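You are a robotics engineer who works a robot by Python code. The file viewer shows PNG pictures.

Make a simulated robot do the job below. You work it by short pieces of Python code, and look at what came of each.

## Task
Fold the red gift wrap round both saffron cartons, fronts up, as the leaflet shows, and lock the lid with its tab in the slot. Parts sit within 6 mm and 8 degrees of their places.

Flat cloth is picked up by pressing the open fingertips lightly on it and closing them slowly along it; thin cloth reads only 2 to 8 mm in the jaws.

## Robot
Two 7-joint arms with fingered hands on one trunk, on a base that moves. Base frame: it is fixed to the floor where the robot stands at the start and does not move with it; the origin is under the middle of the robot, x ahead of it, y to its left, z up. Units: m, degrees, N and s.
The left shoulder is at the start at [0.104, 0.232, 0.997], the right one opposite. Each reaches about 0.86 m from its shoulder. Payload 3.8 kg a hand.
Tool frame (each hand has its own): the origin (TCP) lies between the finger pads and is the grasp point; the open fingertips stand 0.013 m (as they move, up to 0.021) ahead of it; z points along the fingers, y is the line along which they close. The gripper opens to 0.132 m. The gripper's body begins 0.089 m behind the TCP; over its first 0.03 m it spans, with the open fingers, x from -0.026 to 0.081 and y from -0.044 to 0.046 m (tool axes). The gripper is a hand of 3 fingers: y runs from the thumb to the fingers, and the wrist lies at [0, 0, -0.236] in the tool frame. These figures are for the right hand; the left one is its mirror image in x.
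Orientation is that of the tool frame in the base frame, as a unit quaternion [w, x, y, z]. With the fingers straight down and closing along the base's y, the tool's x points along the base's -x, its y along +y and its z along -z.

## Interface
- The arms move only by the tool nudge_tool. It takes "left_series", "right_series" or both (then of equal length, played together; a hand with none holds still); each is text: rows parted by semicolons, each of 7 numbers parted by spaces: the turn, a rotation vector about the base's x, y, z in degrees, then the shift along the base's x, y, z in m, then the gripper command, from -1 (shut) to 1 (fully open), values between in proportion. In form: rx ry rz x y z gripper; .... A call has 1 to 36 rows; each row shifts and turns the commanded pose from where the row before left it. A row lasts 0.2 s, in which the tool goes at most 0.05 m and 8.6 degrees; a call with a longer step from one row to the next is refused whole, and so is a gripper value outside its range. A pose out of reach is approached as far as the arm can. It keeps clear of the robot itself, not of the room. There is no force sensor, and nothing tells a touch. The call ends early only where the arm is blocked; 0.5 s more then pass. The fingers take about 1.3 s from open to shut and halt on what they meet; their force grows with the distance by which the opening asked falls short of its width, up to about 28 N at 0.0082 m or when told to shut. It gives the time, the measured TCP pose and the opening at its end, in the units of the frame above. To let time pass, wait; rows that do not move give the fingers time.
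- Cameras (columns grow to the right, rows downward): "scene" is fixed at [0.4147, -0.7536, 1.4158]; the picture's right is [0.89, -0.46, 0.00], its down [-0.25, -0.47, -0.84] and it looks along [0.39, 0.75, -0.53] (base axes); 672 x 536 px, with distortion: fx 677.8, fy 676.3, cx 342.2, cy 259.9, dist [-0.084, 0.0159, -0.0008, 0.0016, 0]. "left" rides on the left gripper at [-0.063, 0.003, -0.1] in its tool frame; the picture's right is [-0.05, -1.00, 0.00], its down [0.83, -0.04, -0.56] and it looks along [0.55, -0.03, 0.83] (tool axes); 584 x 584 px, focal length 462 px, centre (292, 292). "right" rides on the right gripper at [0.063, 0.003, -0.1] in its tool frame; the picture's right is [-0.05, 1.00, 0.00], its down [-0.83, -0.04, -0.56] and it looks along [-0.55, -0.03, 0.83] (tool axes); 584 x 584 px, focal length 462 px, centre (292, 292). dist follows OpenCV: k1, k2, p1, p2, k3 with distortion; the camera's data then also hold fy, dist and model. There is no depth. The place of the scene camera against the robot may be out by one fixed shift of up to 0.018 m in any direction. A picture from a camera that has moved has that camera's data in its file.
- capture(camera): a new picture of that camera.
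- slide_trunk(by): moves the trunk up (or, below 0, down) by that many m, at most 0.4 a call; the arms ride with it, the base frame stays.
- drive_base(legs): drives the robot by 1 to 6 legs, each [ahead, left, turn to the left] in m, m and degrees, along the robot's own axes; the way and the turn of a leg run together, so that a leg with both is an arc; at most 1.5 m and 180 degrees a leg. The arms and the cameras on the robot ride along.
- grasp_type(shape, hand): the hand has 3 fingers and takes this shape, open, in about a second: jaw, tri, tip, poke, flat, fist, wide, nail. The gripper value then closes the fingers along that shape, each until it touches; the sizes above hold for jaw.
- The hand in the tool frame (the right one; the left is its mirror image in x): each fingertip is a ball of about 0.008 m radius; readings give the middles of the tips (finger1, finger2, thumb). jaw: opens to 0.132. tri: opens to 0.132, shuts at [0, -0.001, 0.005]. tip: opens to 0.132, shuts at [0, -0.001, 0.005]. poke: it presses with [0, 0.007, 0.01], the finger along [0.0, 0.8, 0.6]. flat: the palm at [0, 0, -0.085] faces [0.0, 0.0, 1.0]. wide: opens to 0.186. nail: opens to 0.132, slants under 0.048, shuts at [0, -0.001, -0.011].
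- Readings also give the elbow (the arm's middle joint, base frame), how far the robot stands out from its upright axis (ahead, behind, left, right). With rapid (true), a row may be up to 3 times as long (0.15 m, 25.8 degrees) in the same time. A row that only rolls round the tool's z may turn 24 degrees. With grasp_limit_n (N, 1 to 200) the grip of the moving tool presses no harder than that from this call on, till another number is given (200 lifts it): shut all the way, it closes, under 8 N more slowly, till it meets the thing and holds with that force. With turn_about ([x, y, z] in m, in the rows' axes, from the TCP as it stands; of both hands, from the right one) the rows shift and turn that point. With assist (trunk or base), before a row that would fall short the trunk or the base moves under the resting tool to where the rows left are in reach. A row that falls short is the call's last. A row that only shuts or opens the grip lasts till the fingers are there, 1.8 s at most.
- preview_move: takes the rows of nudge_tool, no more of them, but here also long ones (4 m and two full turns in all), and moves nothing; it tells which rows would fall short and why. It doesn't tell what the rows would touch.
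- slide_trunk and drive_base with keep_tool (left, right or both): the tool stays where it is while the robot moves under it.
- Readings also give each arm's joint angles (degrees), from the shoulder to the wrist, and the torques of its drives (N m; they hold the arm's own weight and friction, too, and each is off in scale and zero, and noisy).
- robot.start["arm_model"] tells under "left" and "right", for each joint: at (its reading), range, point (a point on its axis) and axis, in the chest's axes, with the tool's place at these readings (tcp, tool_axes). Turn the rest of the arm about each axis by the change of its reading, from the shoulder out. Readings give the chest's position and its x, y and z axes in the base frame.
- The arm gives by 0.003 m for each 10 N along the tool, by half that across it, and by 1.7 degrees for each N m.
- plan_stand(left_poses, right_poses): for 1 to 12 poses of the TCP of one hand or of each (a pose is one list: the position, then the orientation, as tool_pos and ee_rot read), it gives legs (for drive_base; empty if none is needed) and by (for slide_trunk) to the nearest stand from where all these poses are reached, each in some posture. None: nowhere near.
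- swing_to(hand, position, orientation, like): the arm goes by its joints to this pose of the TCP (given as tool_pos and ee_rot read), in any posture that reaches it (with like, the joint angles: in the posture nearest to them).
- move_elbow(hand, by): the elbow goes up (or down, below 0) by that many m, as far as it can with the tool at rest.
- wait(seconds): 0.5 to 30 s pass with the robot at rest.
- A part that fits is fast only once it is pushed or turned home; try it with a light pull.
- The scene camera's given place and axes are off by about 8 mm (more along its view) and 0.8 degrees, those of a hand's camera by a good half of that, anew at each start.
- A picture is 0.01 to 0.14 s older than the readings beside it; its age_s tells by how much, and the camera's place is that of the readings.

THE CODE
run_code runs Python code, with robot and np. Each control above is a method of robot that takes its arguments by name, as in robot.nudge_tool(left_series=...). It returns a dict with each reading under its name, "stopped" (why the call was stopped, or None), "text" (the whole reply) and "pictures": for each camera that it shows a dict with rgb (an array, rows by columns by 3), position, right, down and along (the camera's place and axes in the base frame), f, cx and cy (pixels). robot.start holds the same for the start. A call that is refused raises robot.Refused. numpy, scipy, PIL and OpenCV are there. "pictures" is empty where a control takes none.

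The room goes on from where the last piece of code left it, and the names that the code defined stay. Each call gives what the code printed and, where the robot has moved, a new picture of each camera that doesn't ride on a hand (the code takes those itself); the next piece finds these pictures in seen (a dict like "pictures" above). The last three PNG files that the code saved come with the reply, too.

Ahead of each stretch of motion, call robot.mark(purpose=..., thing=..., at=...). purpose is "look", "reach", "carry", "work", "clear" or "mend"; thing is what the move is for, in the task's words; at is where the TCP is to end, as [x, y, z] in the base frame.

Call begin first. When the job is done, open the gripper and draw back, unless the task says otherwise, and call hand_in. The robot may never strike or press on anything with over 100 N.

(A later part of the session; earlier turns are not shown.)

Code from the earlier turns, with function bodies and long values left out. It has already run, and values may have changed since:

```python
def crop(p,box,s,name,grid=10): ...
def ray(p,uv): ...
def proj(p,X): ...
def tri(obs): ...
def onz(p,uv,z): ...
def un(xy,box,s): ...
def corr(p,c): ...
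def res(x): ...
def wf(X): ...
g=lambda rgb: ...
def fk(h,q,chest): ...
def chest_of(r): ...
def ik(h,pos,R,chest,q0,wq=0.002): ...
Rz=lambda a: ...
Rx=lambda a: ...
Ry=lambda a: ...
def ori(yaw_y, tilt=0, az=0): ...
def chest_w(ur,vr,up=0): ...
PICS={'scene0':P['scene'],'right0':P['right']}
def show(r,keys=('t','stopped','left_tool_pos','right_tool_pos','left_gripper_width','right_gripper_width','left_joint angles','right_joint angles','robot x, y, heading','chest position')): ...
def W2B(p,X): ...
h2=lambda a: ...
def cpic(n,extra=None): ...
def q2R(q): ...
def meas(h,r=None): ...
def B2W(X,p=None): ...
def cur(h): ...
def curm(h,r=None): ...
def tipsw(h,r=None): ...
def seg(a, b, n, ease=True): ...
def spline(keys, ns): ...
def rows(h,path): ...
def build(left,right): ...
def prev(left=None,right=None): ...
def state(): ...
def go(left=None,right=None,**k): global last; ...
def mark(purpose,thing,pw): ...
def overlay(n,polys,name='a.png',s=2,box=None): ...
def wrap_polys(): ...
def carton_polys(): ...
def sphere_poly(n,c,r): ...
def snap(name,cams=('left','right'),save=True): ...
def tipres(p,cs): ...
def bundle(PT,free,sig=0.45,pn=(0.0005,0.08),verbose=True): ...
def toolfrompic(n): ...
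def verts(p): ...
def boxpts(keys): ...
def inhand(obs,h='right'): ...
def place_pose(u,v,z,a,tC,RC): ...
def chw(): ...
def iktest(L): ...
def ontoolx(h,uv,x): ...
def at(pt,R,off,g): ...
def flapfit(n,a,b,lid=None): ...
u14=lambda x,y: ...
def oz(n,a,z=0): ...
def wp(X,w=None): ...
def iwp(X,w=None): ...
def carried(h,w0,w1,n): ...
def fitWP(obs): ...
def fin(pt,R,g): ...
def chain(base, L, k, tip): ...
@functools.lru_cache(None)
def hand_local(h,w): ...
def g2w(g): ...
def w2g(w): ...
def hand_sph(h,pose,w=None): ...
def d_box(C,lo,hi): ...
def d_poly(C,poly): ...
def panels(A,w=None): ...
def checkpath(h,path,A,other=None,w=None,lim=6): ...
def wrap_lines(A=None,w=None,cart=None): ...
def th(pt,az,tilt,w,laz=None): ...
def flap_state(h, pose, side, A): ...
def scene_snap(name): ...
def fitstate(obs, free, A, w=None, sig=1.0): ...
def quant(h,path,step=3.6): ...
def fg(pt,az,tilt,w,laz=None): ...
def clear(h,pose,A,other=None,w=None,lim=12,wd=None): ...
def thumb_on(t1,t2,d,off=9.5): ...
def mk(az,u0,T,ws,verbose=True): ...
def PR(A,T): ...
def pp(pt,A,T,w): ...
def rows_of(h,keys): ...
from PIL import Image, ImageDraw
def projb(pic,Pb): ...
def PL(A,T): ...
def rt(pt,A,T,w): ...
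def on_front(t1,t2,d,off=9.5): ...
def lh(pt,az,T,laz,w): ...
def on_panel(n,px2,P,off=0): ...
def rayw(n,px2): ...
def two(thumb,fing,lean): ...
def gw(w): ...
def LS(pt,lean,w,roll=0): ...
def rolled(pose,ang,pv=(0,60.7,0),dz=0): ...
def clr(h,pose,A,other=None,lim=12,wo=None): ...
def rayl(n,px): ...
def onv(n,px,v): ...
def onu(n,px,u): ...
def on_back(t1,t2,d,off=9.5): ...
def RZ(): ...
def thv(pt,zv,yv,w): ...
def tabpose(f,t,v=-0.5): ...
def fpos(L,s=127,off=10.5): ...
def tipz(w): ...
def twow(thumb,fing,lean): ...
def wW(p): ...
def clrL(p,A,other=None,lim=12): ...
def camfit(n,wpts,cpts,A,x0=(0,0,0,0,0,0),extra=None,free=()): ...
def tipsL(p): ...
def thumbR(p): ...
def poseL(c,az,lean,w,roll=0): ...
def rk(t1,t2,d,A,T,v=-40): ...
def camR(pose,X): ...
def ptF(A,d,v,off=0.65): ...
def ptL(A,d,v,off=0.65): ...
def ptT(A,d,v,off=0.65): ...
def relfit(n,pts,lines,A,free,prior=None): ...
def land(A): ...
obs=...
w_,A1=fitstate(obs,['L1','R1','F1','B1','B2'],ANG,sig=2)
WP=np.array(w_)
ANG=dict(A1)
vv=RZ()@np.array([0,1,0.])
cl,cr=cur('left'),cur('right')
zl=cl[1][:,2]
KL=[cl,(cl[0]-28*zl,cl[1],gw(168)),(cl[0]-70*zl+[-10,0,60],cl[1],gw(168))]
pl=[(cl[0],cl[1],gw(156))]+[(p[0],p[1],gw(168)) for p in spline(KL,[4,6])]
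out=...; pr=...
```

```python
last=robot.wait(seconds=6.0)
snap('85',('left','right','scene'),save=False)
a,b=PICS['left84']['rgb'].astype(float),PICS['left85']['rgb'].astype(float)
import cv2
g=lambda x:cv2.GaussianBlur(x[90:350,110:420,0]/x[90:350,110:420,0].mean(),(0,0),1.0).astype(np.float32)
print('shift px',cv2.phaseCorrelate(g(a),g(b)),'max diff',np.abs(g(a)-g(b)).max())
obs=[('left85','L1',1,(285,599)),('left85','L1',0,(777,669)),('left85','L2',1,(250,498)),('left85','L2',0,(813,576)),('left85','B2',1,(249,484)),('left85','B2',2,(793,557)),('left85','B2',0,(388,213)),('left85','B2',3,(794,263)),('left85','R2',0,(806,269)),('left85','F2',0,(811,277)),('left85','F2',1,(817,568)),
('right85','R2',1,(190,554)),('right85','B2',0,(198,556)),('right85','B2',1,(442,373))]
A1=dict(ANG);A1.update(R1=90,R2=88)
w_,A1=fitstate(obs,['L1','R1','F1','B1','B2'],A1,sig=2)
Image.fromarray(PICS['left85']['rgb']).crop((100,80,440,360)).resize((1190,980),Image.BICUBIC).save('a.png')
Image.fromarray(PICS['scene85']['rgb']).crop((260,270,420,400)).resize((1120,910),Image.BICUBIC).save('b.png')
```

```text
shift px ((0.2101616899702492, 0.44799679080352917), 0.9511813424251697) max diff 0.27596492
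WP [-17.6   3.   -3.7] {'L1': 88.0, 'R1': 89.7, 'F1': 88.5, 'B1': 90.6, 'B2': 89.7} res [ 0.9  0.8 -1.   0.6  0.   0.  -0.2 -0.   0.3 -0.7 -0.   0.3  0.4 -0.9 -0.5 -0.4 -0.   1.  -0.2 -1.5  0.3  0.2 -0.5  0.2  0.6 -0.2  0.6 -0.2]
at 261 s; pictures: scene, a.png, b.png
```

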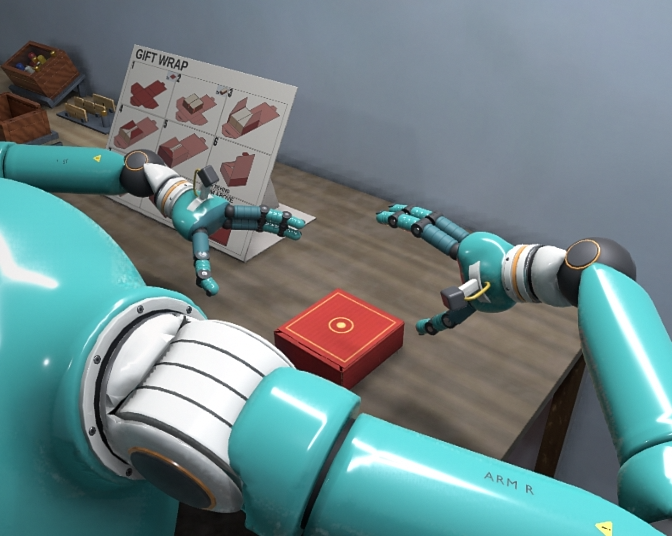

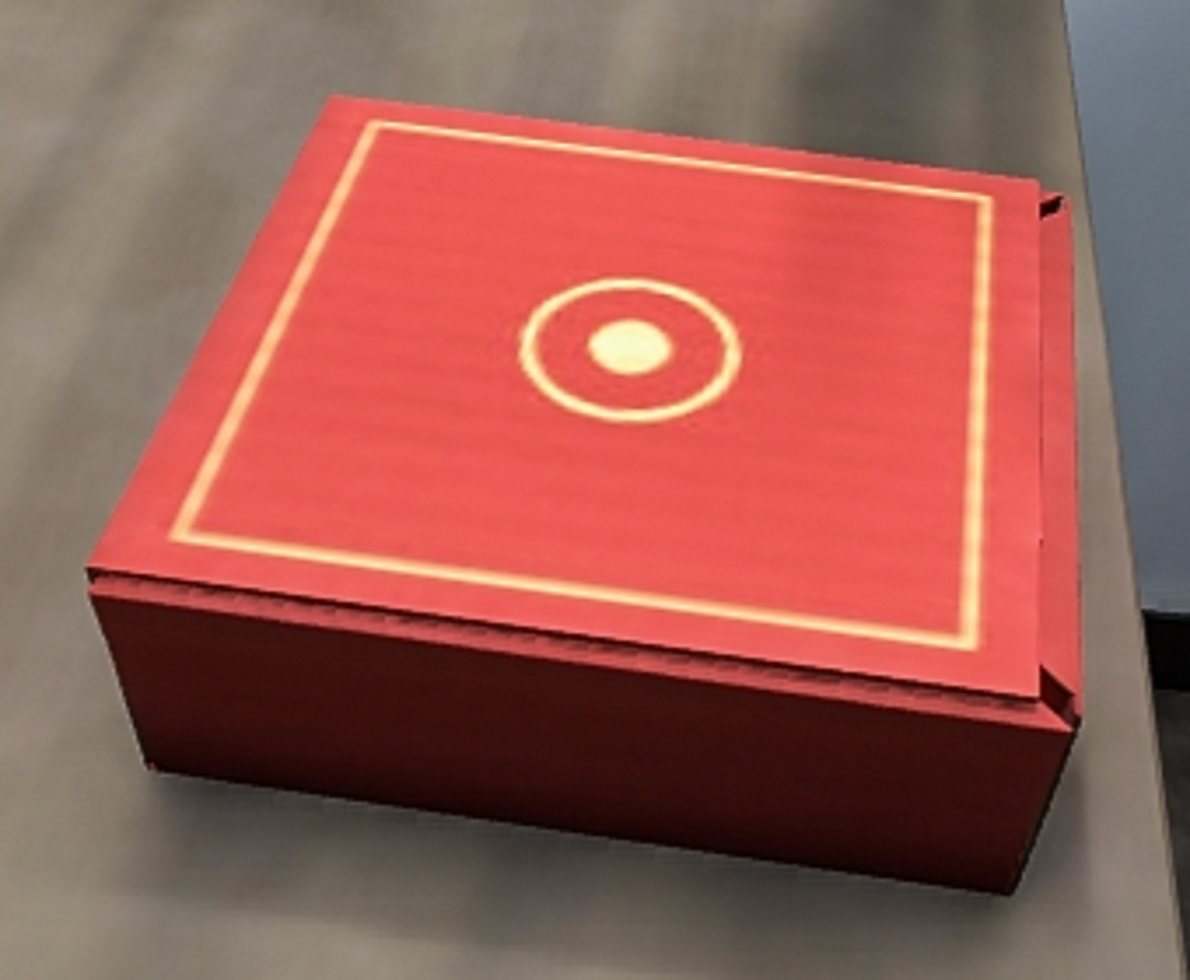

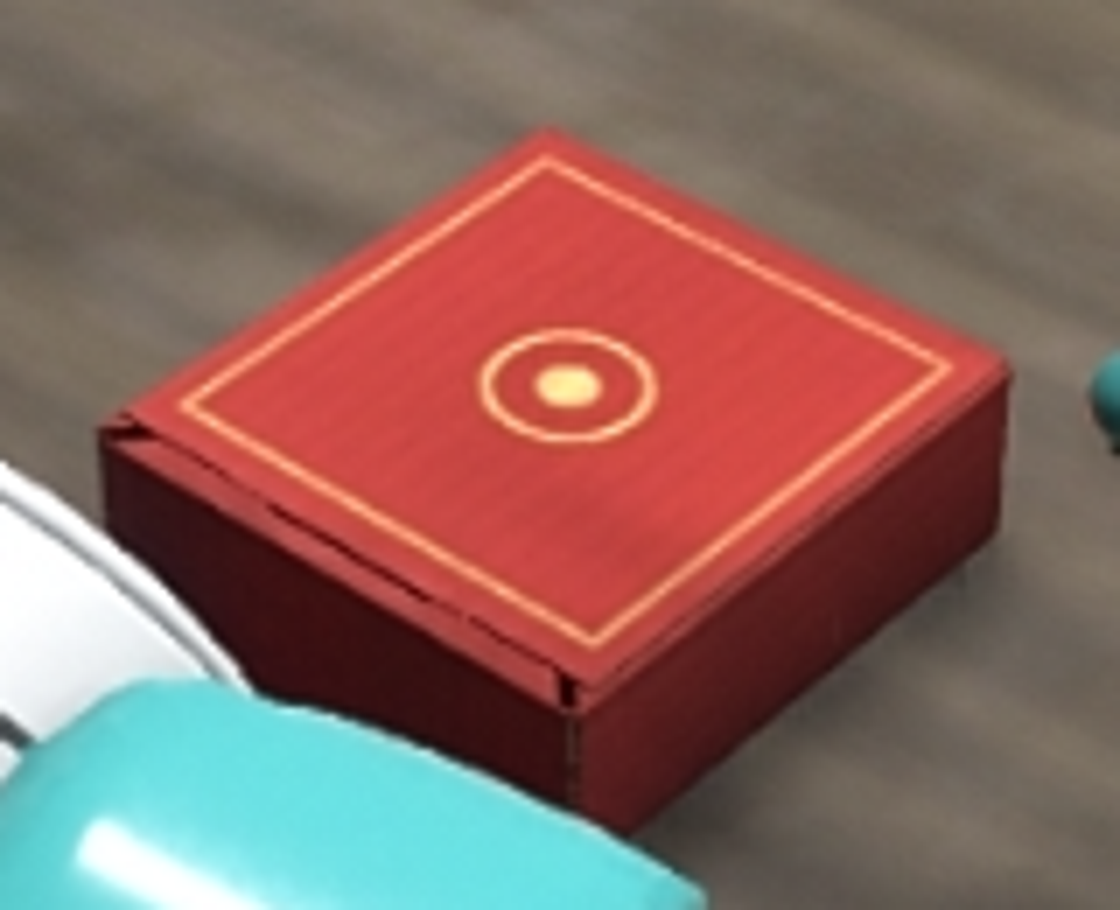

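Request:
hand_in()

```text
Handed in.
```

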